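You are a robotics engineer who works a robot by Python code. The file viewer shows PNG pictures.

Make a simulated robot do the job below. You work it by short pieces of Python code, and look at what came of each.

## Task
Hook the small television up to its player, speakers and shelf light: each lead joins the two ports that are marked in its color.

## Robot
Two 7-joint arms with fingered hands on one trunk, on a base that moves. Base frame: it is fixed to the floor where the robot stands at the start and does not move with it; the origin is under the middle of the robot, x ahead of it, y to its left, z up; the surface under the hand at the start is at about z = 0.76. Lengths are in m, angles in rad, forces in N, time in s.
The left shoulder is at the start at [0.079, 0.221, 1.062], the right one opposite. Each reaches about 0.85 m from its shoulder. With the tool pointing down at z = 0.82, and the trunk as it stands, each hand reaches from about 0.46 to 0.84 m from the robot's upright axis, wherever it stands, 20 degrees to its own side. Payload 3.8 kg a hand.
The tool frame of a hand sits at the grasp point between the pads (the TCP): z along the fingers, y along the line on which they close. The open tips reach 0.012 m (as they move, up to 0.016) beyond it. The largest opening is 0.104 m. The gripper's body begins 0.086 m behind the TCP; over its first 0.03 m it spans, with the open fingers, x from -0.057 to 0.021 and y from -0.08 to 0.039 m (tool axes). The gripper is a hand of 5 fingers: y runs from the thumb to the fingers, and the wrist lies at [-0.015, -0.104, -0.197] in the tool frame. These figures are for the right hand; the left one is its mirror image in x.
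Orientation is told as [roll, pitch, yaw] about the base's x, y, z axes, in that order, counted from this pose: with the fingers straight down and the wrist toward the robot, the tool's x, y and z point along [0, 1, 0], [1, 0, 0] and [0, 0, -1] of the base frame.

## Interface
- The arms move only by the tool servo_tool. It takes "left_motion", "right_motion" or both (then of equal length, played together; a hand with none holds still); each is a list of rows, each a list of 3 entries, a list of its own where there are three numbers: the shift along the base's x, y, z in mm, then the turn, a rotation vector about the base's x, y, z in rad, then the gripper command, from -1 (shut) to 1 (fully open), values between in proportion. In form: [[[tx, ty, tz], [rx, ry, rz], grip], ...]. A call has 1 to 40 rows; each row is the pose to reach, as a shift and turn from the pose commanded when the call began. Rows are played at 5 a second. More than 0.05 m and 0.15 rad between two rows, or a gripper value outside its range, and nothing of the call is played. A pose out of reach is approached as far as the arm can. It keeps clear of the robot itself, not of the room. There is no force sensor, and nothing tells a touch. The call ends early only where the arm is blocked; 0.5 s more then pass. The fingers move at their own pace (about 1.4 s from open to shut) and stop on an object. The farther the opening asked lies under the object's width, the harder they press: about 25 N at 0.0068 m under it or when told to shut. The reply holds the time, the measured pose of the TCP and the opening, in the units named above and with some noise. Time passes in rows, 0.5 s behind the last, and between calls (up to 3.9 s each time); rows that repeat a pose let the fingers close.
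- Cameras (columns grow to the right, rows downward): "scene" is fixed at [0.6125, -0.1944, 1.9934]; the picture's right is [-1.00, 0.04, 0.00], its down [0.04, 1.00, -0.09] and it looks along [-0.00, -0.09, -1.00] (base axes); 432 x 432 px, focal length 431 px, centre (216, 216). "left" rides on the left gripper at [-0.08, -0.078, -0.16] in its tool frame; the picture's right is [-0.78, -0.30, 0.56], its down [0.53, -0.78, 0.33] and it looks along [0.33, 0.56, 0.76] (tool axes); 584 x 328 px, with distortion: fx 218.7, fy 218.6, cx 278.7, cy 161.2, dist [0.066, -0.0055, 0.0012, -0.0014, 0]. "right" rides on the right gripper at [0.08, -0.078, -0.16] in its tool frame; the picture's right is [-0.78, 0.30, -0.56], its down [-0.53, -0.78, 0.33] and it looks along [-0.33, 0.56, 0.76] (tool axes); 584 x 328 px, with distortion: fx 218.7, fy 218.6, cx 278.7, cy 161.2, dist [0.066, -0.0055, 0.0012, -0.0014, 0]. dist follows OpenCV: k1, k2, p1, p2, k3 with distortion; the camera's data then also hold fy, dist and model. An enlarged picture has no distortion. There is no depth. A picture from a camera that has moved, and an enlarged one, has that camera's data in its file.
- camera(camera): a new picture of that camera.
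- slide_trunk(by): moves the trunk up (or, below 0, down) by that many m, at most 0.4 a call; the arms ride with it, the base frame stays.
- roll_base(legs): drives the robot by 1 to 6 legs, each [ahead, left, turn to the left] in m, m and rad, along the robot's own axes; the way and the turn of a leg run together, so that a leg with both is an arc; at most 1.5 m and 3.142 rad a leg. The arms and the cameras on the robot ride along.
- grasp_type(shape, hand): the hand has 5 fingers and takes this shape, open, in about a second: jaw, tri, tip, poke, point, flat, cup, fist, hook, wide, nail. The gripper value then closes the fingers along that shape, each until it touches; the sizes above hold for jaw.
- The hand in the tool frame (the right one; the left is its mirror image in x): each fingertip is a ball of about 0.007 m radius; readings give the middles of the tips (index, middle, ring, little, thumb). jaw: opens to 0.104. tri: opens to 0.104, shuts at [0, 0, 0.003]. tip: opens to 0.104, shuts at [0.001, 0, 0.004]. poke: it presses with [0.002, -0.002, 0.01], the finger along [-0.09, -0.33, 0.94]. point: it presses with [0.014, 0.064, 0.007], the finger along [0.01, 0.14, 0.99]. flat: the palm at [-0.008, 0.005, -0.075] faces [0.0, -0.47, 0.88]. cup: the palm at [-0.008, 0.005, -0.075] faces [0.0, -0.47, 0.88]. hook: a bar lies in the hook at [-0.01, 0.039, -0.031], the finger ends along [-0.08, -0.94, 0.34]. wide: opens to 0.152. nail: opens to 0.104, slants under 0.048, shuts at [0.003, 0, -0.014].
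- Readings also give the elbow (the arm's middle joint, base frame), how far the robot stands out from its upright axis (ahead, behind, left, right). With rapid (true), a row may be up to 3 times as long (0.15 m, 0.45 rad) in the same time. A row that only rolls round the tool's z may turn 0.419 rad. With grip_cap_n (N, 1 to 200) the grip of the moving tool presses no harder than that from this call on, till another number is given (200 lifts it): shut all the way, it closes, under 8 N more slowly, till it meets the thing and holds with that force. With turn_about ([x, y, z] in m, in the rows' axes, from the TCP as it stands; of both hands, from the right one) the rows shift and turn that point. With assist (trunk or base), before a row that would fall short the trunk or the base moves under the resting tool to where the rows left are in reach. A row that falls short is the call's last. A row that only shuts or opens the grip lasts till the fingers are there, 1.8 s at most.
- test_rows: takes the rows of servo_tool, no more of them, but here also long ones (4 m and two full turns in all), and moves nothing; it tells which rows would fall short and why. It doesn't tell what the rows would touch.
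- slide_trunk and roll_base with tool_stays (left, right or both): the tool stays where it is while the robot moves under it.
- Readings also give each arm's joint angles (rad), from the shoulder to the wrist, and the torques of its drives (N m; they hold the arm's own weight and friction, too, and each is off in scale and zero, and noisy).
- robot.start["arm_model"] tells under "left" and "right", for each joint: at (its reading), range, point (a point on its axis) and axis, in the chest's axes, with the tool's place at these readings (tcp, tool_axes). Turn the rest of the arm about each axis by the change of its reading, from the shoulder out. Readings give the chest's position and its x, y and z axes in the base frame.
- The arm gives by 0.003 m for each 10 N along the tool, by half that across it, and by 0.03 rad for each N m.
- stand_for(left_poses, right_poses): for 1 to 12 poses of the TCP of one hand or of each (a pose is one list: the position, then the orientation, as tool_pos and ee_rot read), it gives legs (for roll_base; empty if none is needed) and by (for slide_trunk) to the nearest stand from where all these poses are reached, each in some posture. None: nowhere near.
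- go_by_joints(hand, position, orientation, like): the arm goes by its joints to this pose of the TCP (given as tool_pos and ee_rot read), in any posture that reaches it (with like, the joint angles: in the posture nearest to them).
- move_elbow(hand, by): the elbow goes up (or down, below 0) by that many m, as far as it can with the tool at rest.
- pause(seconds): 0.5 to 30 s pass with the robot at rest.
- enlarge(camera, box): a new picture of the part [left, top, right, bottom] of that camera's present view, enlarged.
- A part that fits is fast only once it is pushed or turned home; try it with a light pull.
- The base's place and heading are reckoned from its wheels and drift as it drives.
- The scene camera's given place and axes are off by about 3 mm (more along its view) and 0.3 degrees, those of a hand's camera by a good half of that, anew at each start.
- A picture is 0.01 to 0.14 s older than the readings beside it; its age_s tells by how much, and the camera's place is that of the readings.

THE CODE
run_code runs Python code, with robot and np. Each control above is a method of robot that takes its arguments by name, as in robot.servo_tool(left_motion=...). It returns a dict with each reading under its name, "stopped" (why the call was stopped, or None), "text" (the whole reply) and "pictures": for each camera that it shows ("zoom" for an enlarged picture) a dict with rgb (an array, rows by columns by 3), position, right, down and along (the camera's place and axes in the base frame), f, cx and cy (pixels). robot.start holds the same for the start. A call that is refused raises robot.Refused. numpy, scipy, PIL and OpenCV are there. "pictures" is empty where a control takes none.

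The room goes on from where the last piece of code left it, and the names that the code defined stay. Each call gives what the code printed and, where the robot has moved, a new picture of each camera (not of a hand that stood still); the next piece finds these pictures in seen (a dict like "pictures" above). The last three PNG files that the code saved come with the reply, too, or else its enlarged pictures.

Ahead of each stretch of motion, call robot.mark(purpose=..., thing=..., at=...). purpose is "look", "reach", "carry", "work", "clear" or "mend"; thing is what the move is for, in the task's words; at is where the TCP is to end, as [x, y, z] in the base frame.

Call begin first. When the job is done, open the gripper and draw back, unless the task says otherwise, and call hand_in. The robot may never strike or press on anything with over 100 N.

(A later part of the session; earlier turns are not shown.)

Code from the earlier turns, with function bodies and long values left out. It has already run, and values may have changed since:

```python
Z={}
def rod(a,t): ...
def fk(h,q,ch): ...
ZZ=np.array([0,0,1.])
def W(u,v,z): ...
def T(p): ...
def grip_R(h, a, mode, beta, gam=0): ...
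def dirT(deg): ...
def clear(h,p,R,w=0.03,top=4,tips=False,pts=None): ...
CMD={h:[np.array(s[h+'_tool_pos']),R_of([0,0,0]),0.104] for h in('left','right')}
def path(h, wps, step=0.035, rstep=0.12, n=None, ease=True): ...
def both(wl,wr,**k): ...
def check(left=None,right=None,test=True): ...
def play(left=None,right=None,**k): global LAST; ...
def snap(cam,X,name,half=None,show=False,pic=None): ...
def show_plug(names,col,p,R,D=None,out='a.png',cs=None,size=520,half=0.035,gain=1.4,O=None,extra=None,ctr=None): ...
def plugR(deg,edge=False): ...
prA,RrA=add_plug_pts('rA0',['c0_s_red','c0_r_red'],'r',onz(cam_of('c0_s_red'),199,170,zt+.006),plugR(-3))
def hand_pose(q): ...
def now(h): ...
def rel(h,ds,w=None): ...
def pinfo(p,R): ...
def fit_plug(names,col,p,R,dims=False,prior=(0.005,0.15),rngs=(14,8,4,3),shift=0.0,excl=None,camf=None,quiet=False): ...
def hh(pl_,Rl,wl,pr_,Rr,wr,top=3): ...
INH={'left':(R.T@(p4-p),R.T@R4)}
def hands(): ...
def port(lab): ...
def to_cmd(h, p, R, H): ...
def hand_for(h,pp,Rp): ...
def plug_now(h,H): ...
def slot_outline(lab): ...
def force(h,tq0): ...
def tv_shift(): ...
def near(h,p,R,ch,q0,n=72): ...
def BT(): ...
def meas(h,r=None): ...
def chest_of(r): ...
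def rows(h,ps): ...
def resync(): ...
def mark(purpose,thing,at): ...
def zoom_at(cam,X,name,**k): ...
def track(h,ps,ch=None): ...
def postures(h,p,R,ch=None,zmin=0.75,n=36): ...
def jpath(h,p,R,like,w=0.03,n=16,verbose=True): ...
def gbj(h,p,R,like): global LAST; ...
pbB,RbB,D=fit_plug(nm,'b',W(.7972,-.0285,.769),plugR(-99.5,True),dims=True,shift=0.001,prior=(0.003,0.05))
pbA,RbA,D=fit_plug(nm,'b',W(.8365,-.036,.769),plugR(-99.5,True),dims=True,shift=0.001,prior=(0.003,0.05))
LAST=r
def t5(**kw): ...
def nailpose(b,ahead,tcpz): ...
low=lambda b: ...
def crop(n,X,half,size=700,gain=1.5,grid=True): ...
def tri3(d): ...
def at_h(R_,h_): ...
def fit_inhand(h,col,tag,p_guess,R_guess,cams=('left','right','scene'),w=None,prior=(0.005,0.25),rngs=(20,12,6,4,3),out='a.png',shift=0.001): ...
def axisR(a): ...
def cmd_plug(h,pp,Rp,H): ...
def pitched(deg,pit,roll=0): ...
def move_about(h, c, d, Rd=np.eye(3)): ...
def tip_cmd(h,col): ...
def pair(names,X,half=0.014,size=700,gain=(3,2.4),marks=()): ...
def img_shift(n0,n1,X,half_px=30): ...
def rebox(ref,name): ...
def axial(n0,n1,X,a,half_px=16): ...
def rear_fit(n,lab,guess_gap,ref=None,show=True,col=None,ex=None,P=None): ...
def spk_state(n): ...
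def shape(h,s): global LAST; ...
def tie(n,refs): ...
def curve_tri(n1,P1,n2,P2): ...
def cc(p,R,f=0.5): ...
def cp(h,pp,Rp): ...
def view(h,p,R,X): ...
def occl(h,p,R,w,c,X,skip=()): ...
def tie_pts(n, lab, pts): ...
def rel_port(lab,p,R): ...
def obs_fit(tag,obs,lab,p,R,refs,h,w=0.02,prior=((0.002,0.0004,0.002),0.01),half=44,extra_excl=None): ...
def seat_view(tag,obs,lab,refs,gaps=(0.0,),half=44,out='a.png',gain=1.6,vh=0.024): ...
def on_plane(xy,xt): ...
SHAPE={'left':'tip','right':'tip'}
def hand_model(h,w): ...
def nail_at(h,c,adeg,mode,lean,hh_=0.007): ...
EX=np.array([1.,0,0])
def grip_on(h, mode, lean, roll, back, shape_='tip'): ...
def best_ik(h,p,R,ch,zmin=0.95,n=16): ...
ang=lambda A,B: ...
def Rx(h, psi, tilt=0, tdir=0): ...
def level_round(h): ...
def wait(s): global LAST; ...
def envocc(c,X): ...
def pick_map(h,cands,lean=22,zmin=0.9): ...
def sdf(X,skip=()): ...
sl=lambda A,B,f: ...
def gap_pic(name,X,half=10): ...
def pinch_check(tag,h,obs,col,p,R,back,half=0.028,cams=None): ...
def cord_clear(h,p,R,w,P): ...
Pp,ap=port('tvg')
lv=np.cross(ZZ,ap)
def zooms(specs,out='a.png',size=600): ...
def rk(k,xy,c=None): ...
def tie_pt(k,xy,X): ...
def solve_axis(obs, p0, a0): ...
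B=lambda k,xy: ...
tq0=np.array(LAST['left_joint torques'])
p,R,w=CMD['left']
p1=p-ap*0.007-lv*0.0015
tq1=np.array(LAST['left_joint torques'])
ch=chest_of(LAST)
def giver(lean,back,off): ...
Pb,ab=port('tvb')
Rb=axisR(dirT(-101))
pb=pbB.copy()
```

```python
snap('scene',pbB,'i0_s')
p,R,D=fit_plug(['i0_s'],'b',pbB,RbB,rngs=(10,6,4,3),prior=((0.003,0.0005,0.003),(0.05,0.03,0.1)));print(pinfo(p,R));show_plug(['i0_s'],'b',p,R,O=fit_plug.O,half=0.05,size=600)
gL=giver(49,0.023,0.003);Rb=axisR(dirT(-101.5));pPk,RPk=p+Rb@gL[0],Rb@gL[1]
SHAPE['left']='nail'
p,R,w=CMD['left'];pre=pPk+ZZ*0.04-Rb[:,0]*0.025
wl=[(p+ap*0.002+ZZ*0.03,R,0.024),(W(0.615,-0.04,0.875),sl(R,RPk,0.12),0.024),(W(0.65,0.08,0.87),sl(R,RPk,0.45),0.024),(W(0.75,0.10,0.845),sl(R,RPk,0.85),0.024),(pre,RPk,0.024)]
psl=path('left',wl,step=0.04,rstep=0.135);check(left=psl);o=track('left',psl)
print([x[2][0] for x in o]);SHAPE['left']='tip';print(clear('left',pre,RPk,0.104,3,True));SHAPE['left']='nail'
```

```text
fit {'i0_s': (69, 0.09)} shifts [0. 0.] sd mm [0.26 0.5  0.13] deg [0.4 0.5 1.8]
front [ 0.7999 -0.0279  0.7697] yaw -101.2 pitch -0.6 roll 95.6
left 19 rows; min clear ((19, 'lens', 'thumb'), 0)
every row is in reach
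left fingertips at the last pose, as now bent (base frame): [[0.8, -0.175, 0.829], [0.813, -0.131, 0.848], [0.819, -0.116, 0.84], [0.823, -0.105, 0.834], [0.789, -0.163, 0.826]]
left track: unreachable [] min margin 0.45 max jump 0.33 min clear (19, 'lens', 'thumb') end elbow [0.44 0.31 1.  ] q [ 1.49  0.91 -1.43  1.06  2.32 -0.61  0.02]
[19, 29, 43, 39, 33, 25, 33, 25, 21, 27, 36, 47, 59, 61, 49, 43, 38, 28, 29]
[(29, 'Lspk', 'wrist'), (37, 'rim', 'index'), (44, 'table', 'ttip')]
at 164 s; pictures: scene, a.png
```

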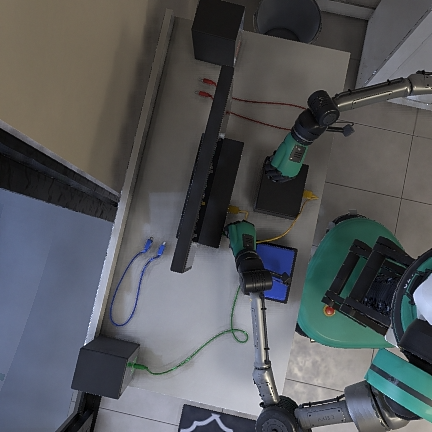

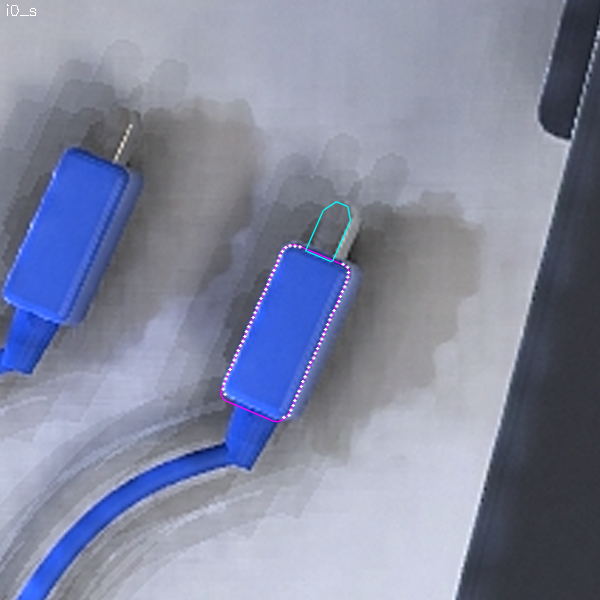

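```python
pbB=W(0.7985,-0.028,0.7700);RbB=plugR(-101.3,edge=True)
pPk,RPk=pbB+Rb@gL[0],Rb@gL[1];pre=pPk+ZZ*0.04-Rb[:,0]*0.022;wl[-1]=(pre,RPk,0.024)
psl=path('left',wl,step=0.04,rstep=0.135)
p,R,w=CMD['left']
mark('clear','green plug at television',wl[0][0])
play(left=[(p+ap*0.002,R,0.0),(p+ap*0.002,R,0.024)]+psl[:2],grip_cap_n=200)
mark('reach','blue plug',pPk)
play(left=path('left',wl[1:],step=0.04,rstep=0.135))
shape('left','tip');SHAPE['left']='tip'
snap('left',pbB-Rb[:,0]*0.012,'i1_l',half=36);snap('scene',pbB,'i1_s');snap('scene',Pp,'i1_g',half=12);snap('right',Pp-ap*0.012,'i1_R')
zooms({'a':('i1_l',pbB-Rb[:,0]*0.012,0.035,1.4),'b':('i1_s',pbB,0.05,1.4),'c':('i1_g',Pp-ap*0.012,0.03,2),'d':('i1_R',Pp-ap*0.012,0.035,1.8)})
```

```text
left T [ 0.6145 -0.0889  0.8395] err mm [ 0.  -0.3  0.7] rot [-0.238  0.449  0.45 ] w 0.0241 q [ 1.27  0.93 -1.06  2.    1.11 -0.98 -0.35] elb [0.42 0.32 0.97]
left T [0.8089 0.0171 0.8156] err mm [-1.1 -1.4  0.1] rot [-0.185  0.482  0.444] w 0.0241 q [ 1.24  0.85 -0.98  1.06  1.94 -0.73  0.16] elb [0.43 0.31 0.96]
shape tip None 0.0927
at 172 s; pictures: scene, left, a.png
```

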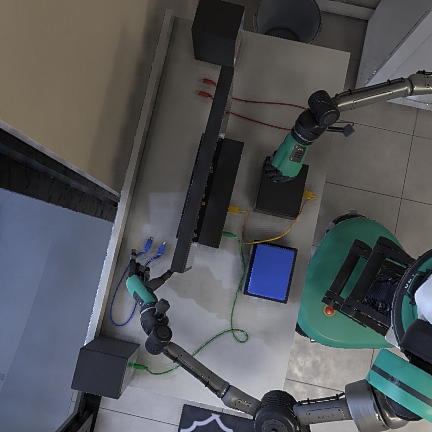

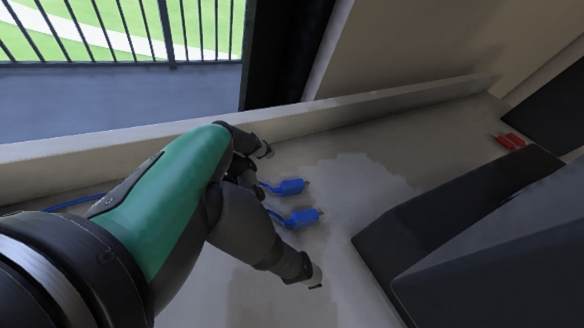

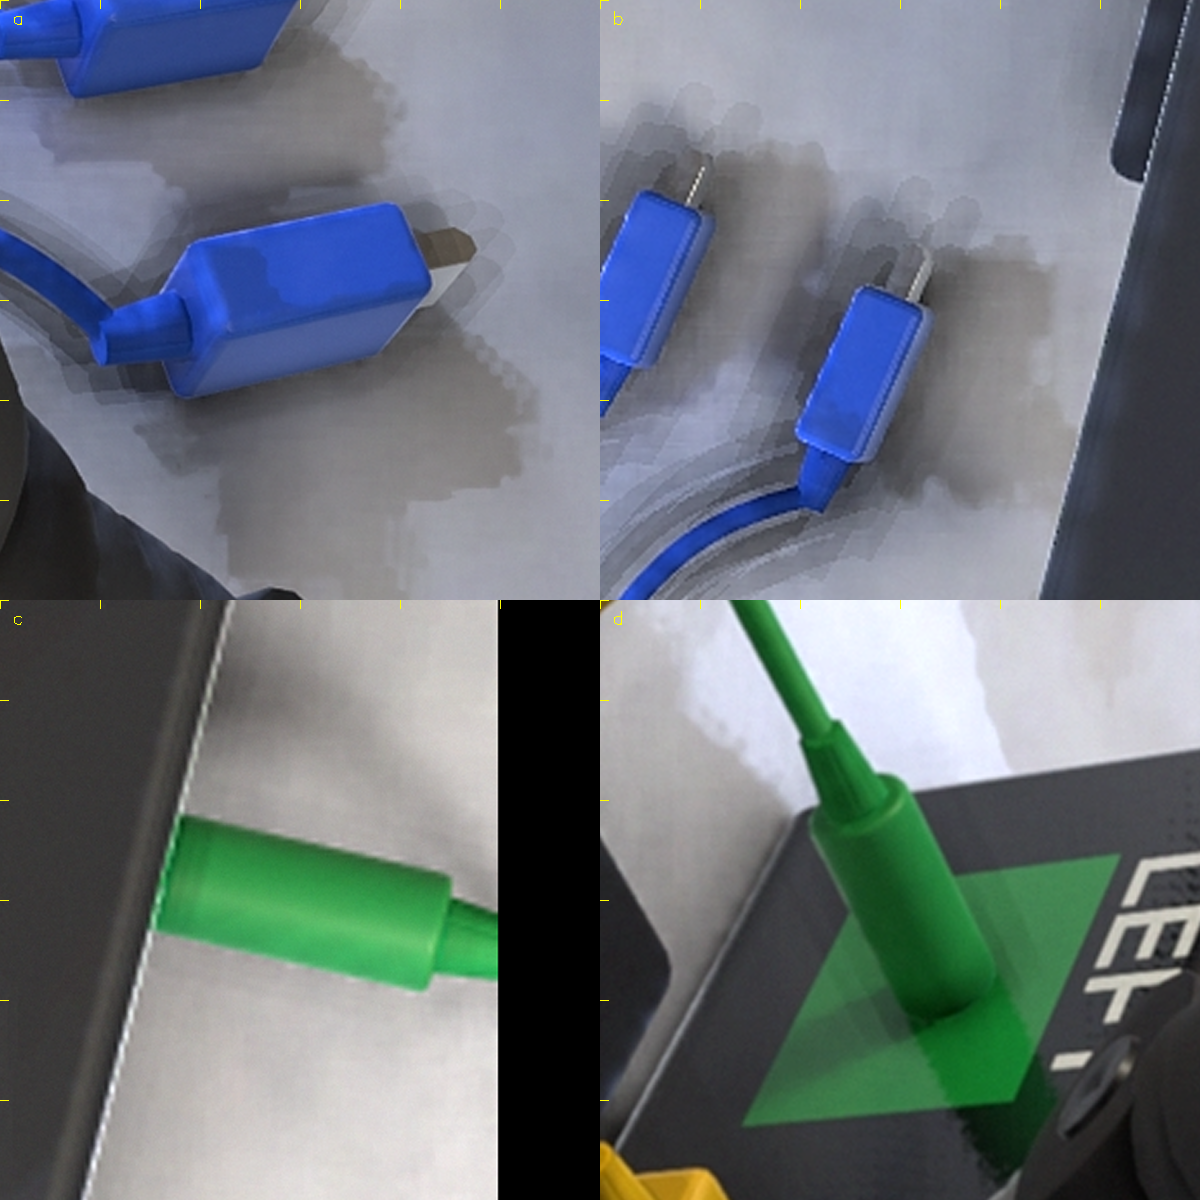

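```python
snap('left',prA if np.ndim(prA)==1 else W(0.78,-0.5,0.766),'i1_red')
p,R,D=fit_plug(['i1_l'],'b',pbB,RbB,rngs=(16,10,6,4,3),prior=((0.003,0.0004,0.003),(0.04,0.03,0.03)));print(pinfo(p,R))
H={'left':hand_pose(Z['i1_l'])};print('cal-cmd',np.round(1000*T(H['left'][0]-CMD['left'][0]),1))
pb_cmd=p-(H['left'][0]-CMD['left'][0]);print('in cmd frame',T(pb_cmd))
pb=(pb_cmd+pbB)/2;pb[2]=0.770
pPk=pb+Rb@gL[0]
ps=[(pPk+ZZ*dz-Rb[:,0]*da,RPk,0.023) for dz,da in((0.037,0.018),(0.033,0.013),(0.027,0.008),(0.018,0.004),(0.009,0.001),(0.003,0),(0,0))]
check(left=ps)
play(left=ps)
p2,R2,tips=pinch_check('i2','left','scene','b',pb,RbB,0.023)
```

```text
fit {'i1_l': (79, 0.15)} shifts [0. 0.] sd mm [0.21 0.36 0.14] deg [0.3 0.3 0.8]
front [ 0.7987 -0.0284  0.77  ] yaw -101.7 pitch -0.2 roll 88.3
cal-cmd [ 1.3 -0.5  0.6]
in cmd frame [ 0.7974 -0.0279  0.7693]
left 7 rows; min clear ((7, 'table', 'little'), 6)
every row is in reach
left fingertips at the last pose, as now bent (base frame): [[0.834, -0.226, 0.774], [0.795, -0.16, 0.799], [0.8, -0.144, 0.793], [0.804, -0.132, 0.788], [0.727, -0.174, 0.775]]
left T [ 0.8055 -0.0038  0.7759] err mm [ 0.4 -0.8  0.4] rot [-0.185  0.482  0.444] w 0.0219 q [ 1.19  0.78 -0.96  1.02  1.93 -0.67  0.11] elb [0.43 0.29 0.94]
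fit {'i2_l': (53, 1.06), 'i2_s': (52, 0.51)} shifts [ 0.    0.   -0.29 -1.47] sd mm [0.47 0.84 0.43] deg [1.4 0.6 1.1]
front [ 0.802  -0.0282  0.7711] yaw -101.8 pitch 0.3 roll 81.3 [array([-23.8,   0.4, -16.8]), array([-24.6,   1.7,  17.5])]
at 177 s; pictures: scene, left, a.png
```

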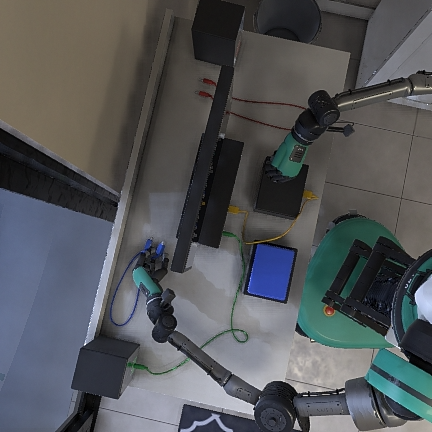

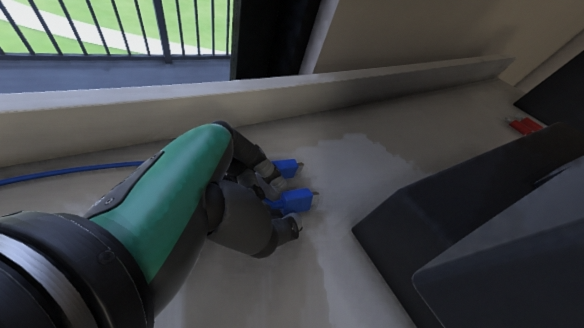

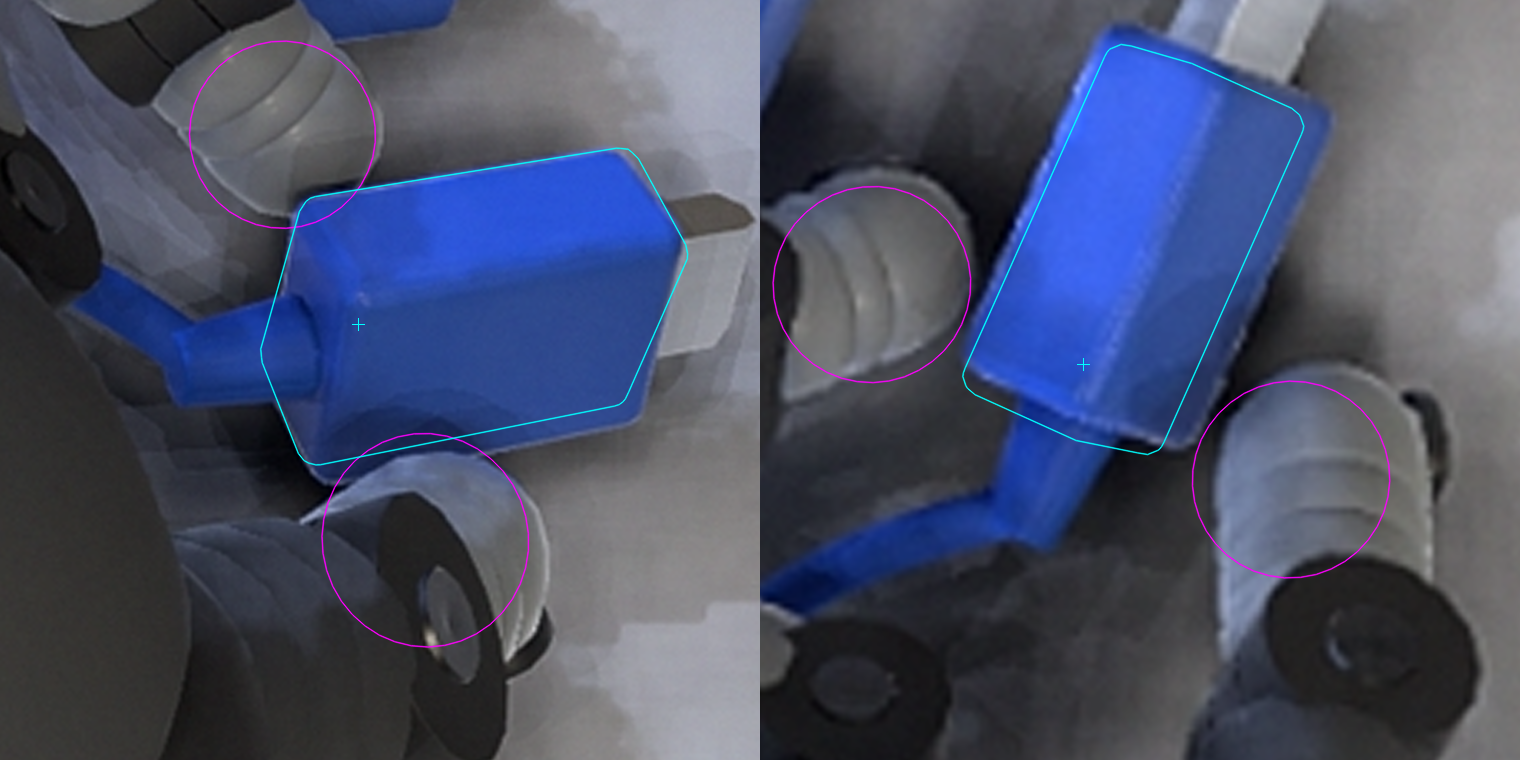

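```python
p,R,w=CMD['left'];p=p+Rb[:,0]*0.0013+ZZ*0.0008
play(left=[(p,R,0.022),(p,R,0.0)],grip_cap_n=200);print(LAST['left_fingertips'])
mark('carry','blue plug to the right hand',p+ZZ*0.04)
play(left=rel('left',[ZZ*8,ZZ*22-Rb[:,0]*6,ZZ*36-Rb[:,0]*16],0.0));print(LAST['left_fingertips'])
ph,Rh=hand_pose(now('left'));Rg=Rh@gL[1].T;pg=ph-Rg@gL[0];Rg=Rg@plugR(0,True) if False else Rg@np.array([[1,0,0],[0,0,-1],[0,1,0.]])
print(pinfo(pg,Rg))
pg,Rg,Hl=fit_inhand('left','b','i3',pg,Rg,cams=('left','scene'),rngs=(20,12,6,4,3),prior=(0.002,0.12))
for f in(0,4):print('ball in plug frame',np.round(1000*INH['left'][1].T@(np.array(LAST['left_fingertips'][f])-INH['left'][0]),1))
```

```text
left T [ 0.8058 -0.0062  0.7776] err mm [ 0.9 -1.9  1.3] rot [-0.186  0.481  0.444] w 0.008 q [ 1.19  0.78 -0.97  1.02  1.92 -0.67  0.12] elb [0.43 0.29 0.95]
[[-0.001, 0.009, 0.0035], [0.0094, -0.0032, -0.0487], [0.0247, -0.007, -0.0567], [0.0362, -0.0083, -0.0634], [0.001, -0.0115, 0.0023]]
left T [0.808  0.0118 0.8135] err mm [-0.   0.4  1.2] rot [-0.184  0.477  0.445] w 0.0052 q [ 1.23  0.84 -0.96  1.07  1.91 -0.72  0.18] elb [0.43 0.31 0.96]
[[-0.0015, 0.008, 0.0027], [0.0082, -0.0025, -0.0575], [0.0246, -0.0065, -0.0639], [0.0373, -0.0061, -0.07], [0.004, -0.0108, 0.0032]]
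front [ 0.803  -0.0134  0.808 ] yaw -101.4 pitch 0.0 roll 90.0
fit {'i3_l': (43, 0.17), 'i3_s': (38, 0.2)} shifts [ 0.    0.   -0.07  0.81] sd mm [0.58 1.   0.44] deg [0.5 0.8 1.1]
front [ 0.7998 -0.0103  0.8051] yaw -112.6 pitch -4.0 roll 94.7 | in hand front mm [-9.  -5.7 23.2] axis [-0.588 -0.194  0.785]
ball in plug frame [-23.2   5.3 -10. ]
ball in plug frame [-22.4   2.5   9.4]
at 179 s; pictures: scene, left, a.png
```

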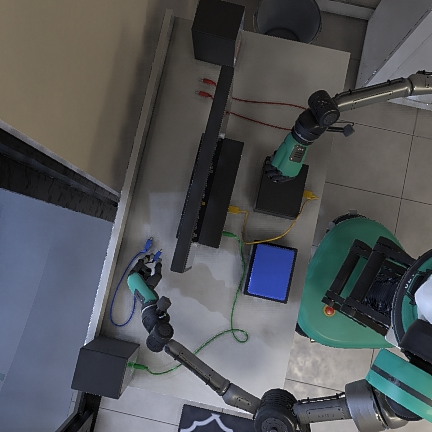

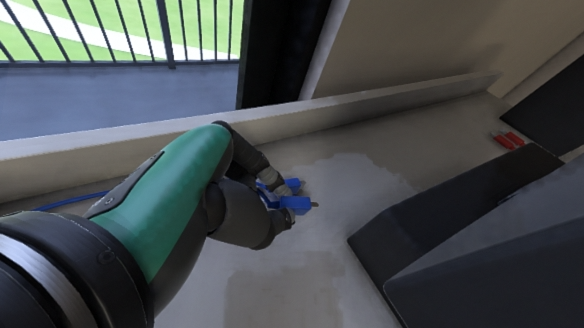

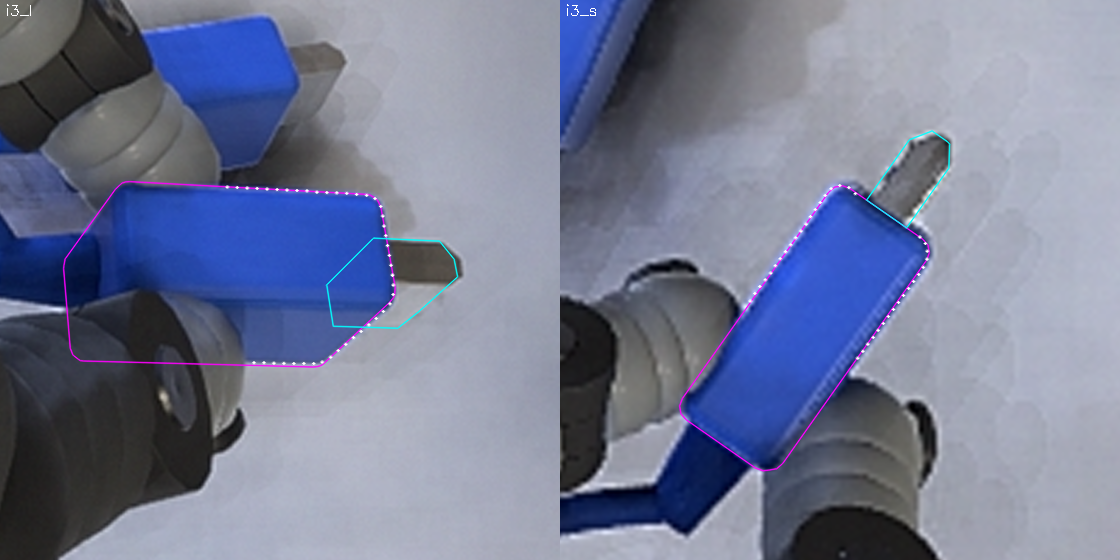

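```python
pin_,Rin=INH['left']   # plug frame: y = up (toward giver), z = thumb side
gLa=(-Rin.T@pin_,Rin.T)
def recv(side,lean,back):
    Rf=np.eye(3) if side>0 else np.diag([1.,-1,-1]);r=grip_on('right','L',lean,0,back);return Rf@r[0],Rf@r[1]
for side in(1,-1):
  for lr,br in((16,0.0105),(19,0.0105),(19,0.0095),(22,0.0105)):
    r=recv(side,lr,br);print(side,lr,br,hh(*gLa,0.009,*r,0.019,2),hh(*gLa,0.009,*r,0.030,1),hh(*gLa,0.020,*r,0.019,1))
```

```text
1 16 0.0105 [(('thumb', 'index'), -2), (('ttip', 'itip'), 1)] [(('thumb', 'index'), -1)] [(('thumb', 'index'), -3)]
1 19 0.0105 [(('thumb', 'index'), -4), (('ttip', 'itip'), 1)] [(('thumb', 'index'), -3)] [(('thumb', 'index'), -6)]
1 19 0.0095 [(('thumb', 'index'), -3), (('ttip', 'itip'), 2)] [(('thumb', 'index'), -3)] [(('thumb', 'index'), -5)]
1 22 0.0105 [(('thumb', 'index'), -6), (('ttip', 'itip'), 2)] [(('thumb', 'index'), -5)] [(('thumb', 'index'), -8)]
-1 16 0.0105 [(('ttip', 'ttip'), -1), (('itip', 'ttip'), 4)] [(('ttip', 'ttip'), 2)] [(('ttip', 'ttip'), 1)]
-1 19 0.0105 [(('ttip', 'ttip'), -1), (('itip', 'ttip'), 4)] [(('ttip', 'ttip'), 2)] [(('ttip', 'ttip'), 1)]
-1 19 0.0095 [(('ttip', 'ttip'), -1), (('itip', 'ttip'), 5)] [(('ttip', 'ttip'), 3)] [(('ttip', 'ttip'), 2)]
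-1 22 0.0105 [(('ttip', 'ttip'), -1), (('index', 'thumb'), 4)] [(('ttip', 'ttip'), 2)] [(('ttip', 'ttip'), 1)]
at 179 s; pictures: none, as the robot has not moved
```

```python
def recv(lean,back,skew=0,roll=0):
    p,R=grip_on('right','L',lean,0,back);c=-EX*back;Q=rod(ZZ,np.radians(skew))@rod(EX,np.radians(roll));return c+Q@(p-c),Q@R
for lr in(17,20):
  for sk in(0,-6,-10):
    for ro in(0,8):
        r=recv(lr,0.0105,sk,ro);print(lr,sk,ro,hh(*gLa,0.009,*r,0.019,2),hh(*gLa,0.009,*r,0.030,1),hh(*gLa,0.020,*r,0.019,1))
gRb=recv(19,0.0105,-9,3);Rins=grip_R('right',dirT(-1.7),'L',19);Rnow=CMD['left'][1]
res=[]
for P in(W(0.60,0.03,0.95),W(0.61,0.08,0.93),W(0.57,0.03,0.96),W(0.62,0.0,0.97)):
  for yaw in(-50,-35,-20,-5,10):
    for pit in(-45,-30,-15,0):
      for roll in(15,30,45,60):
        Rp=pitched(yaw,pit,roll);pl_,Rl=P+Rp@gLa[0],Rp@gLa[1];pr_,Rr=P+Rp@gRb[0],Rp@gRb[1]
        a=best_ik('left',pl_,Rl,ch,0.95,12)
        if a is None or a[0]<0.25:continue
        b=best_ik('right',pr_,Rr,ch,0.95,12)
        if b is None or b[0]<0.25:continue
        cl=clear('left',pl_,Rl,0.02,1,pts=fk('left',a[1],ch)[2])[0];cr=clear('right',pr_,Rr,0.02,1,pts=fk('right',b[1],ch)[2])[0]
        res.append((round(ang(Rl,Rnow)+ang(Rr,Rins)),[round(float(x),2) for x in T(P)],yaw,pit,roll,round(a[0],2),round(b[0],2),cl,cr))
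print(len(res))
for r in sorted([r for r in res if min(r[7][0],r[8][0])>20],key=lambda r:r[0]-200*min(r[5],r[6],0.45))[:16]:print(*r)
```

```text
17 0 0 [(('thumb', 'index'), -2), (('ttip', 'itip'), 1)] [(('thumb', 'index'), -2)] [(('thumb', 'index'), -4)]
17 0 8 [(('thumb', 'index'), -4), (('ttip', 'itip'), 0)] [(('thumb', 'index'), -2)] [(('thumb', 'index'), -5)]
17 -6 0 [(('thumb', 'index'), 1), (('ttip', 'itip'), 2)] [(('thumb', 'index'), 2)] [(('thumb', 'index'), -1)]
17 -6 8 [(('thumb', 'index'), -1), (('ttip', 'itip'), 1)] [(('thumb', 'index'), 1)] [(('thumb', 'index'), -2)]
17 -10 0 [(('ttip', 'itip'), 3), (('thumb', 'index'), 3)] [(('thumb', 'index'), 4)] [(('thumb', 'index'), 2)]
17 -10 8 [(('thumb', 'index'), 1), (('ttip', 'itip'), 2)] [(('thumb', 'index'), 3)] [(('thumb', 'index'), 0)]
20 0 0 [(('thumb', 'index'), -4), (('ttip', 'itip'), 1)] [(('thumb', 'index'), -4)] [(('thumb', 'index'), -6)]
20 0 8 [(('thumb', 'index'), -5), (('ttip', 'itip'), 0)] [(('thumb', 'index'), -4)] [(('thumb', 'index'), -6)]
20 -6 0 [(('thumb', 'index'), -1), (('ttip', 'itip'), 2)] [(('thumb', 'index'), 0)] [(('thumb', 'index'), -3)]
20 -6 8 [(('thumb', 'index'), -2), (('ttip', 'itip'), 1)] [(('thumb', 'index'), 0)] [(('thumb', 'index'), -3)]
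20 -10 0 [(('thumb', 'index'), 1), (('ttip', 'itip'), 3)] [(('thumb', 'index'), 2)] [(('thumb', 'index'), 0)]
20 -10 8 [(('thumb', 'index'), 0), (('ttip', 'itip'), 2)] [(('thumb', 'index'), 2)] [(('thumb', 'index'), -1)]
89
155 [0.62, 0.0, 0.97] -50 0 30 0.43 0.6 (66, 'screen', 'itip') (54, 'screen', 'itip')
160 [0.62, 0.0, 0.97] -50 0 15 0.55 0.5 (69, 'screen', 'itip') (50, 'screen', 'index')
166 [0.6, 0.03, 0.95] -50 -15 30 0.46 0.58 (90, 'lens', 'itip') (74, 'screen', 'index')
160 [0.6, 0.03, 0.95] -50 0 15 0.47 0.42 (79, 'lens', 'index') (75, 'screen', 'ring')
166 [0.62, 0.0, 0.97] -50 -15 30 0.44 0.65 (68, 'screen', 'itip') (50, 'screen', 'index')
170 [0.6, 0.03, 0.95] -50 -15 15 0.5 0.5 (86, 'lens', 'index') (66, 'screen', 'ring')
170 [0.62, 0.0, 0.97] -50 -15 15 0.47 0.55 (63, 'screen', 'thumb') (46, 'screen', 'index')
170 [0.57, 0.03, 0.96] -50 -15 15 0.44 0.53 (86, 'lens', 'index') (93, 'lens', 'ttip')
166 [0.61, 0.08, 0.93] -50 -15 30 0.52 0.41 (97, 'lens', 'itip') (75, 'screen', 'little')
165 [0.61, 0.08, 0.93] -35 -15 30 0.4 0.51 (92, 'lens', 'itip') (66, 'screen', 'little')
155 [0.6, 0.03, 0.95] -50 0 30 0.34 0.51 (85, 'lens', 'index') (78, 'screen', 'itip')
165 [0.61, 0.08, 0.93] -50 -15 45 0.39 0.43 (102, 'lens', 'itip') (74, 'lens', 'thumb')
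155 [0.61, 0.08, 0.93] -50 0 30 0.39 0.34 (93, 'lens', 'itip') (75, 'lens', 'thumb')
155 [0.61, 0.08, 0.93] -35 0 15 0.34 0.37 (84, 'lens', 'itip') (78, 'screen', 'little')
165 [0.62, 0.0, 0.97] -50 -15 45 0.39 0.58 (66, 'screen', 'itip') (54, 'screen', 'itip')
155 [0.62, 0.0, 0.97] -35 0 15 0.34 0.6 (73, 'screen', 'ttip') (54, 'screen', 'little')
at 179 s; pictures: none, as the robot has not moved
```

```python
gRb=recv(18,0.0105,-10,-3);print(hh(*gLa,0.009,*gRb,0.019,2))
Pm=W(0.61,0.03,0.955);Rm=pitched(-50,-8,28)
pl_m,Rl_m=hand_for('left',Pm,Rm);pr_m,Rr_m=Pm+Rm@gRb[0],Rm@gRb[1]
wl=[cp('left',W(0.775,0.055,0.85),pitched(-98,-6,85)),cp('left',W(0.70,0.075,0.905),pitched(-75,-8,58)),(pl_m,Rl_m,0.0)]
wr=[(W(0.56,-0.17,0.95),sl(CMD['right'][1],Rr_m,0.4),0.032),(pr_m-Rr_m[:,2]*0.04,Rr_m,0.032)]
psl,psr=both(wl,wr,step=0.033,rstep=0.12);check(psl,psr);o=track('left',psl);track('right',psr)
tipc=[min((round(1000*v.min()),k) for k,v in sdf(np.array([p+R@(INH['left'][0]+INH['left'][1][:,0]*0.009)])).items()) for p,R,w in psl];print(min(tipc))
if min(x[2][0] for x in o)>12 and min(tipc)[0]>15:
    mark('carry','blue plug to the right hand',pl_m)
    play(left=psl,right=psr)
    H=hands();pg,Rg=plug_now('left',H)
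    pg,Rg,Hl=fit_inhand('left','b','i4',pg,Rg,rngs=(18,12,6,4,3),prior=(0.002,0.12))
```

```text
[(('thumb', 'index'), 3), (('ttip', 'itip'), 3)]
left 17 rows; min clear ((42, 'Lspk', 'wrist'), 0)
right 17 rows; min clear ((50, 'player', 'ttip'), 0)
hands apart 4
every row is in reach
left fingertips at the last pose, as now bent (base frame): [[0.597, -0.095, 0.952], [0.594, -0.044, 0.989], [0.578, -0.037, 0.993], [0.567, -0.03, 0.994], [0.589, -0.102, 0.968]]
right fingertips at the last pose, as now bent (base frame): [[0.602, -0.105, 1.003], [0.559, -0.12, 1.041], [0.556, -0.136, 1.048], [0.554, -0.148, 1.055], [0.559, -0.114, 0.986]]
left track: unreachable [] min margin 0.45 max jump 0.2 min clear (42, 'Lspk', 'wrist') end elbow [0.36 0.4  1.02] q [ 1.11  1.29 -0.54  2.03  1.7  -1.54  2.56]
right track: unreachable [] min margin 0.52 max jump 0.25 min clear (50, 'player', 'ttip') end elbow [ 0.3  -0.34  1.19] q [ 2.28  0.11 -1.76  1.76  0.97 -0.87  1.3 ]
(41, 'screen')
left T [0.6001 0.0522 0.9602] err mm [ 0.6 -0.6  0.1] rot [0.105 0.295 0.606] w 0.0043 q [ 1.52  1.39 -1.01  2.03  1.79 -1.43  2.54] elb [0.35 0.42 1.05]
right T [0.5883 0.0335 0.9973] err mm [ 0.1 -1.  -0.2] rot [-0.541 -0.17   0.376] w 0.0316 q [ 2.01  0.14 -1.52  1.76  0.84 -1.06  1.11] elb [ 0.33 -0.35  1.12]
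fit {'i4_l': (42, 0.24), 'i4_r': (44, 0.23), 'i4_s': (30, 0.23)} shifts [-0.    0.   -0.59  0.95 -0.85  0.38] sd mm [0.35 0.63 0.3 ] deg [0.6 0.3 0.3]
front [0.6174 0.0334 0.9519] yaw -38.4 pitch -20.0 roll 17.6 | in hand front mm [-14.5  -1.   23.1] axis [-0.675  0.07   0.735]
at 183 s; pictures: scene, right, left, a.png
```

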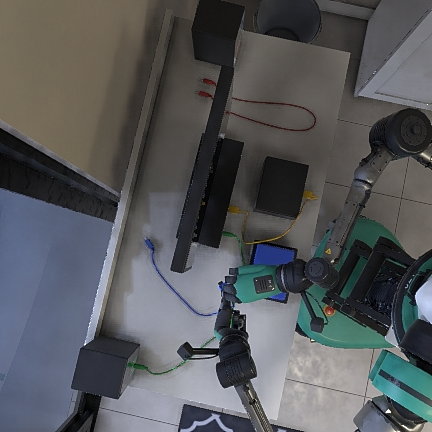

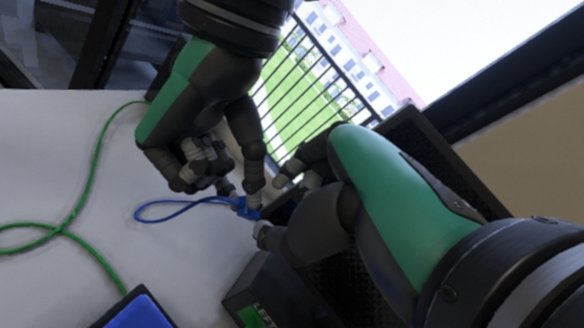

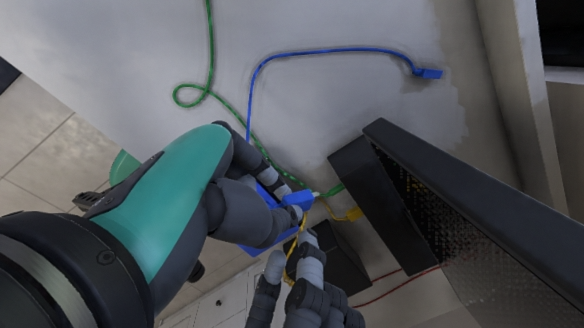

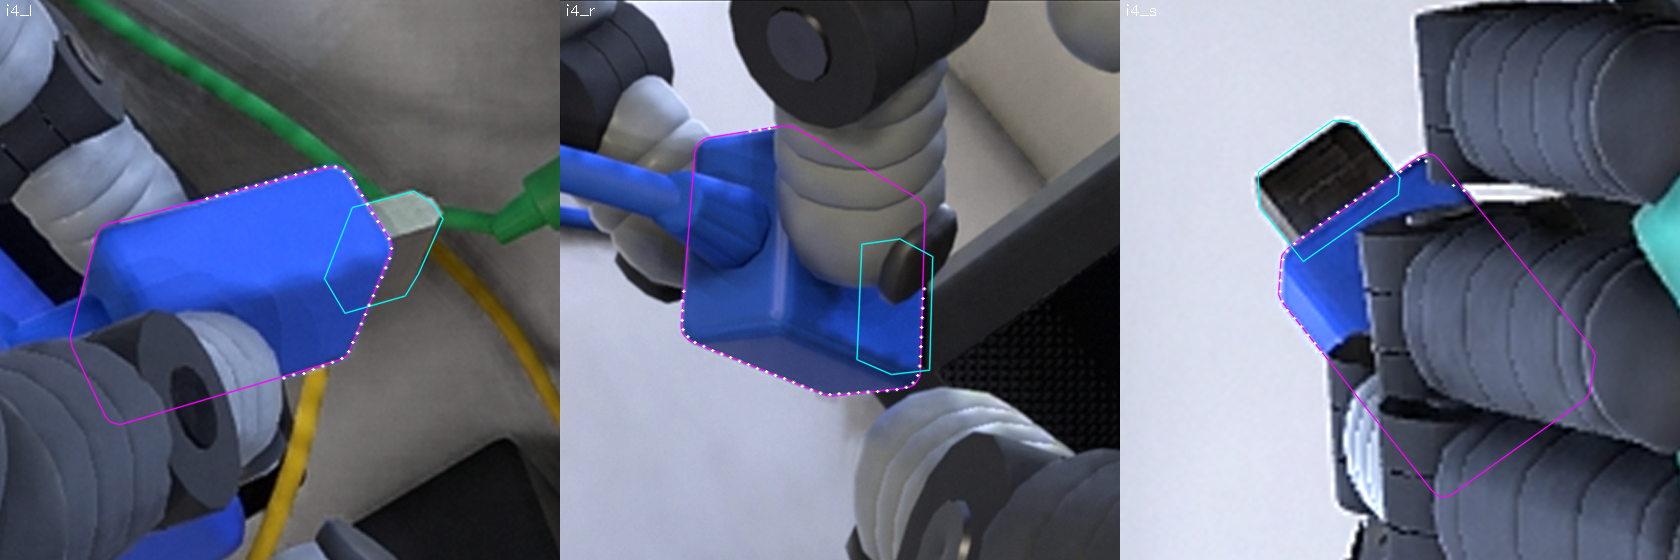

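```python
print(LAST['left_fingertips'])
for f in(0,4):print('ball in plug frame',np.round(1000*INH['left'][1].T@(np.array(LAST['left_fingertips'][f])-INH['left'][0]),1))
pin_,Rin=INH['left'];gLa=(-Rin.T@pin_,Rin.T);Hr=hand_pose(Z['i4_r'])
for lr,br,sk in((18,0.0105,-10),(18,0.0115,-5),(20,0.012,-5),(20,0.012,0),(22,0.013,-5),(20,0.013,-8)):
    r=recv(lr,br,sk,0);m=min(hh(*gLa,0.009,r[0]-r[1][:,2]*d,r[1],0.030,1)[0][1] for d in(0,0.01,0.02,0.03,0.04))
    print(lr,br,sk,hh(*gLa,0.009,*r,0.019,2),'way',m,hh(*gLa,0.020,*r,0.019,1),round(ang(Rg@r[1],Hr[1])))
print('now',hh(*Hl,0.009,*Hr,0.032,2))
```

```text
[[-0.0015, 0.0079, 0.0039], [0.0087, -0.0019, -0.059], [0.0245, -0.0038, -0.0655], [0.0373, -0.0061, -0.07], [0.0003, -0.0117, 0.0033]]
ball in plug frame [-22.3   4.8 -10. ]
ball in plug frame [-25.3   1.2   9.2]
18 0.0105 -10 [(('ttip', 'ttip'), 4), (('itip', 'itip'), 6)] way 5 [(('ttip', 'ttip'), 7)] 19
18 0.0115 -5 [(('ttip', 'ttip'), 4), (('itip', 'itip'), 5)] way 5 [(('ttip', 'ttip'), 7)] 21
20 0.012 -5 [(('ttip', 'ttip'), 4), (('itip', 'itip'), 4)] way 5 [(('thumb', 'index'), 6)] 20
20 0.012 0 [(('itip', 'itip'), 4), (('thumb', 'index'), 4)] way 3 [(('thumb', 'index'), 3)] 23
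22 0.013 -5 [(('ttip', 'ttip'), 4), (('itip', 'itip'), 4)] way 3 [(('thumb', 'index'), 4)] 19
20 0.013 -8 [(('ttip', 'ttip'), 3), (('itip', 'itip'), 4)] way 4 [(('ttip', 'ttip'), 6)] 18
now [(('thumb', 'itip'), 2), (('thumb', 'index'), 8)]
at 183 s; pictures: none, as the robot has not moved
```

```python
r=recv(20,0.012,-5,0);pr_,Rr=pg+Rg@r[0],Rg@r[1];H={'left':Hl,'right':Hr}
off=CMD['right'][0]-Hr[0];print('cmd-cal',np.round(1000*T(off),1))
cal=lambda p,R:to_cmd('right',p,R,H)
wr=[(*cal(pr_-Rr[:,2]*0.034+Rg[:,0]*0.003,sl(Hr[1],Rr,0.8)),0.031),(*cal(pr_-Rr[:,2]*0.015+Rg[:,0]*0.001,Rr),0.030),(*cal(pr_,Rr),0.030)]
ps=path('right',wr,step=0.012,rstep=0.11)
print(len(ps),[hh(*Hl,0.009,p-off,R,w,1)[0][1] for p,R,w in ps]);check(right=ps)
if min(hh(*Hl,0.009,p-off,R,w,1)[0][1] for p,R,w in ps)>=2:
    mark('reach','blue plug',ps[-1][0])
    play(right=ps)
    pg2,Rg2,Hl=fit_inhand('left','b','i5',pg,Rg,rngs=(10,6,4,3),prior=(0.002,0.05))
    Hr=hand_pose(Z['i5_r']);tips=[Hr[0]+Hr[1]@np.array(LAST['right_fingertips'][f]) for f in(0,4)]
    for t in tips:print('ball in plug frame',np.round(1000*Rg2.T@(t-pg2),1))
```

```text
cmd-cal [ 0.   0.2 -0.1]
7 [5, 7, 9, 9, 6, 6, 8]
right 7 rows; min clear ((40, 'screen', 'little'), 6)
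every row is in reach
right fingertips at the last pose, as now bent (base frame): [[0.622, -0.098, 0.963], [0.592, -0.125, 1.005], [0.595, -0.142, 1.011], [0.599, -0.154, 1.017], [0.582, -0.118, 0.952]]
right T [0.6109 0.0406 0.9607] err mm [ 1.5 -0.4  0.6] rot [-0.396 -0.338  0.439] w 0.0282 q [ 1.91  0.12 -1.5   1.51  1.29 -0.82  0.52] elb [ 0.34 -0.35  1.09]
fit {'i5_l': (11, 1.08), 'i5_r': (28, 0.59), 'i5_s': (33, 0.77)} shifts [-0.    0.    0.3   0.36 -1.15 -0.51] sd mm [0.5  0.61 0.39] deg [1.5 1.  0.4]
front [0.6164 0.0335 0.9509] yaw -40.8 pitch -14.3 roll 21.8 | in hand front mm [-13.5  -0.8  23.7] axis [-0.679 -0.035  0.733]
ball in plug frame [-9.9 25.9 -0.2]
ball in plug frame [-14.3 -20.    3.8]
at 186 s; pictures: scene, right, a.png
```

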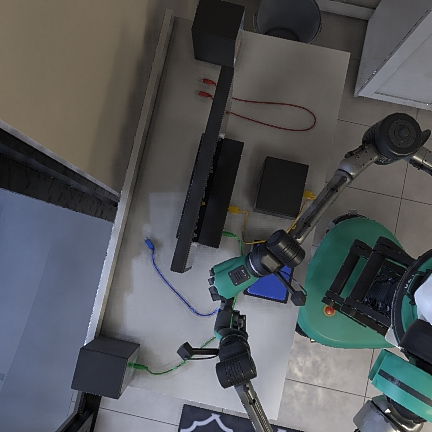

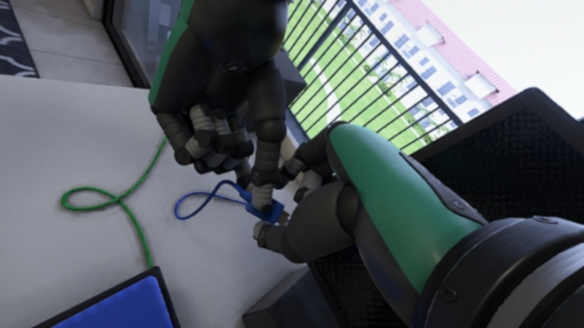

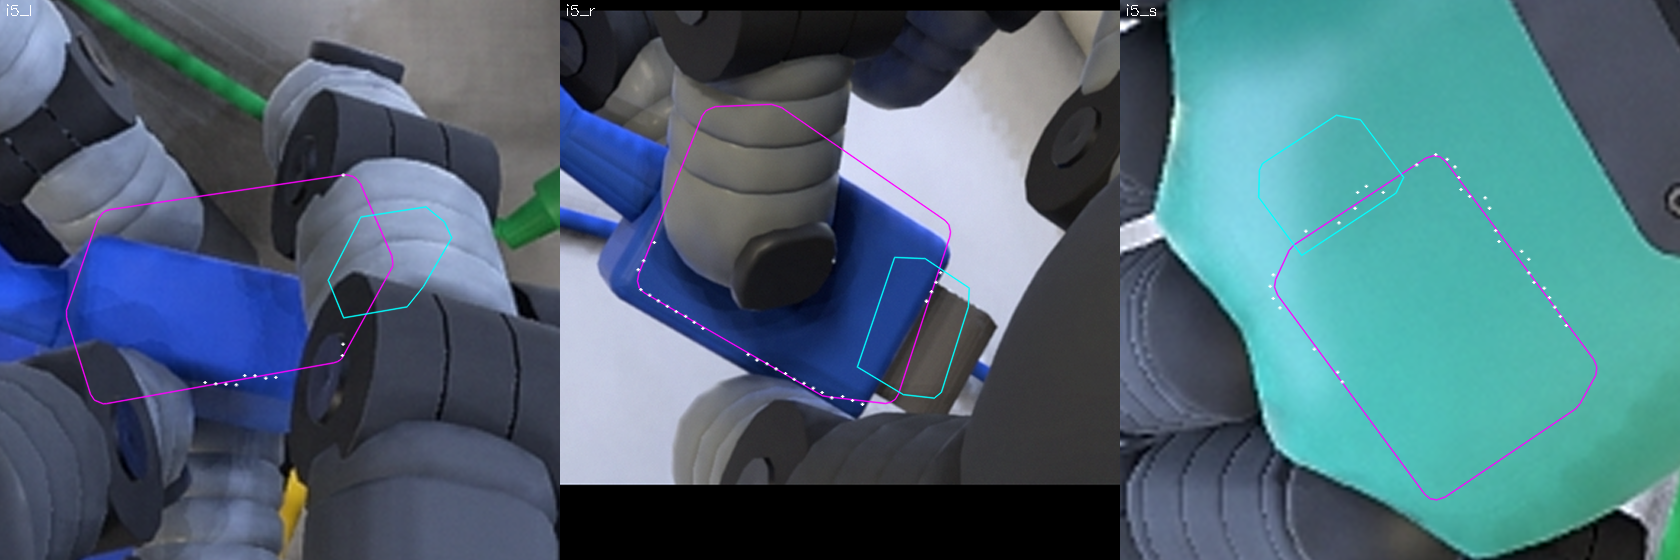

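```python
import inspect
Xc=pg-Rg[:,0]*0.012
zooms({'L':('i5_l',Xc,0.034,1.6),'R':('i5_r',Xc,0.034,1.6)},size=800)
print(pinfo(pg,Rg)); print(CMD['left'][2],CMD['right'][2],LAST['left_opening'] if 'left_opening' in LAST else [k for k in LAST])
```

```text
front [0.6174 0.0334 0.9519] yaw -38.4 pitch -20.0 roll 17.6
0.0 0.03 ['stopped', 'text', 'clock', 'left_tool_pos', 'left_ee_rot', 'left_width', 'left_shape', 'left_fingertips', 'left_joint angles', 'left_joint torques', 'left_elbow', 'right_tool_pos', 'right_ee_rot', 'right_width', 'right_shape', 'right_fingertips', 'right_joint angles', 'right_joint torques', 'right_elbow', "right joints allow a turn about the tool's z of", 'trunk travel left (down, up)', 'robot x, y, heading', 'stands out', 'chest position', 'chest axes', 'pictures']
at 186 s; pictures: a.png
```

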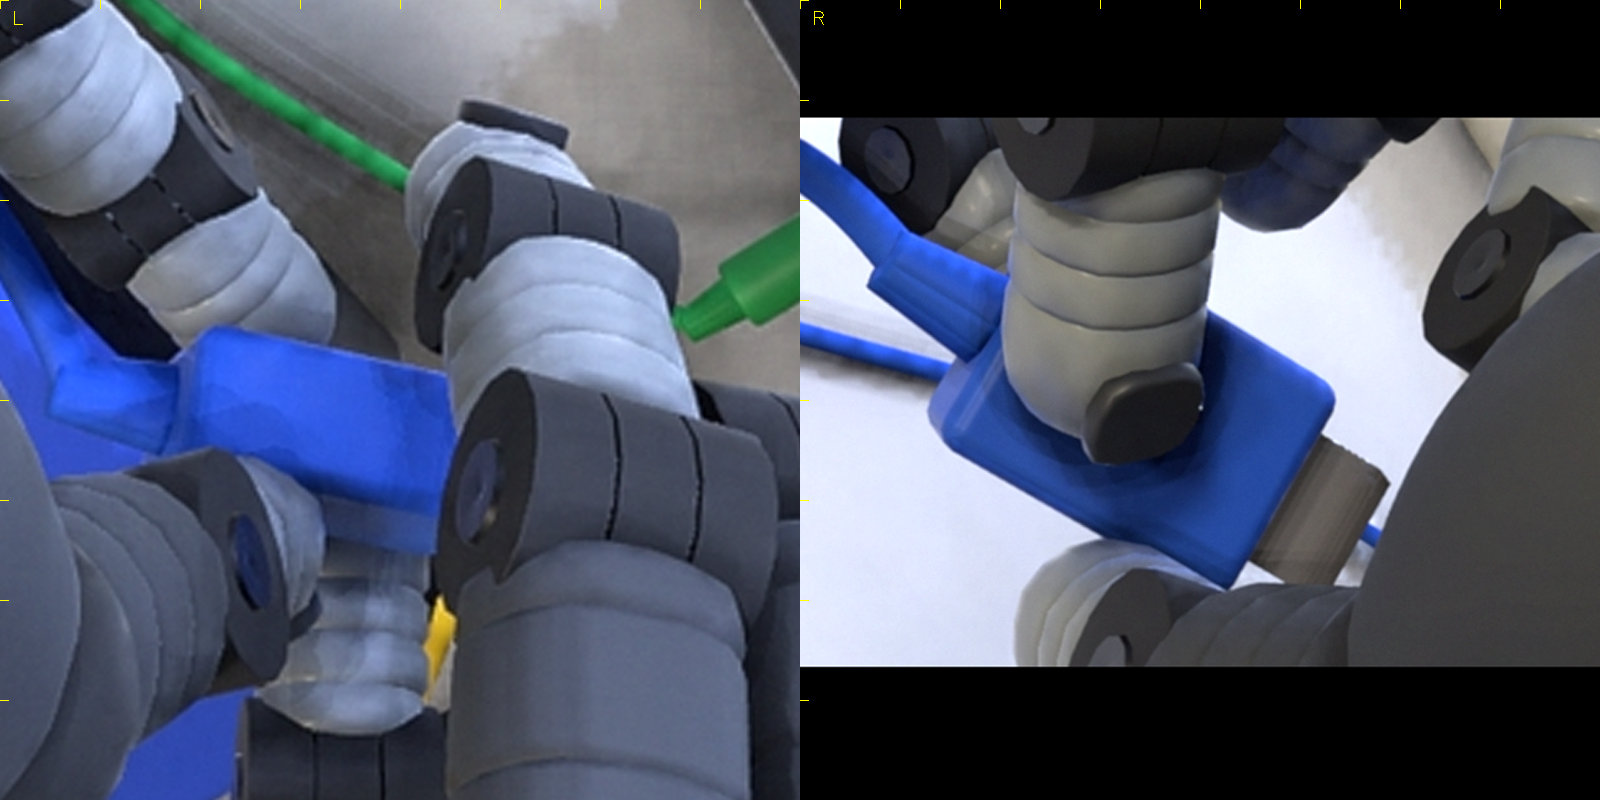

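```python
H=hands();Hl,Hr=H['left'],H['right']
print(T(Hl[0]),T(Hr[0]))
print('INH left',np.round(INH['left'][0]*1000,1),np.round(INH['left'][1],3))
Xc=pg-Rg[:,0]*0.012
snap('left',Xc,'i6_l',half=55);snap('right',Xc,'i6_r',half=55)
zooms({'L':('i6_l',Xc,0.034,1.6),'R':('i6_r',Xc,0.034,1.6)},size=800)
for h in('left','right'):print(h,np.round(np.array(LAST[h+'_fingertips'])*1000,1),LAST[h+'_width'])
```

```text
[0.6011 0.0541 0.96  ] [0.6095 0.0422 0.9608]
INH left [-13.5  -0.8  23.7] [[-0.679 -0.734 -0.015]
 [-0.035  0.053 -0.998]
 [ 0.733 -0.677 -0.061]]
left [[ -2.3   8.5   3.4]
 [  8.7  -1.9 -59. ]
 [ 24.5  -3.8 -65.5]
 [ 37.3  -6.1 -70. ]
 [  6.3 -11.4   1.8]] 0.0031
right [[ -0.4  22.1   4. ]
 [ -9.   -3.9 -47.4]
 [-25.8  -6.9 -54.9]
 [-37.3  -7.7 -61.7]
 [  0.4 -24.2   4.1]] 0.0282
at 186 s; pictures: a.png
```

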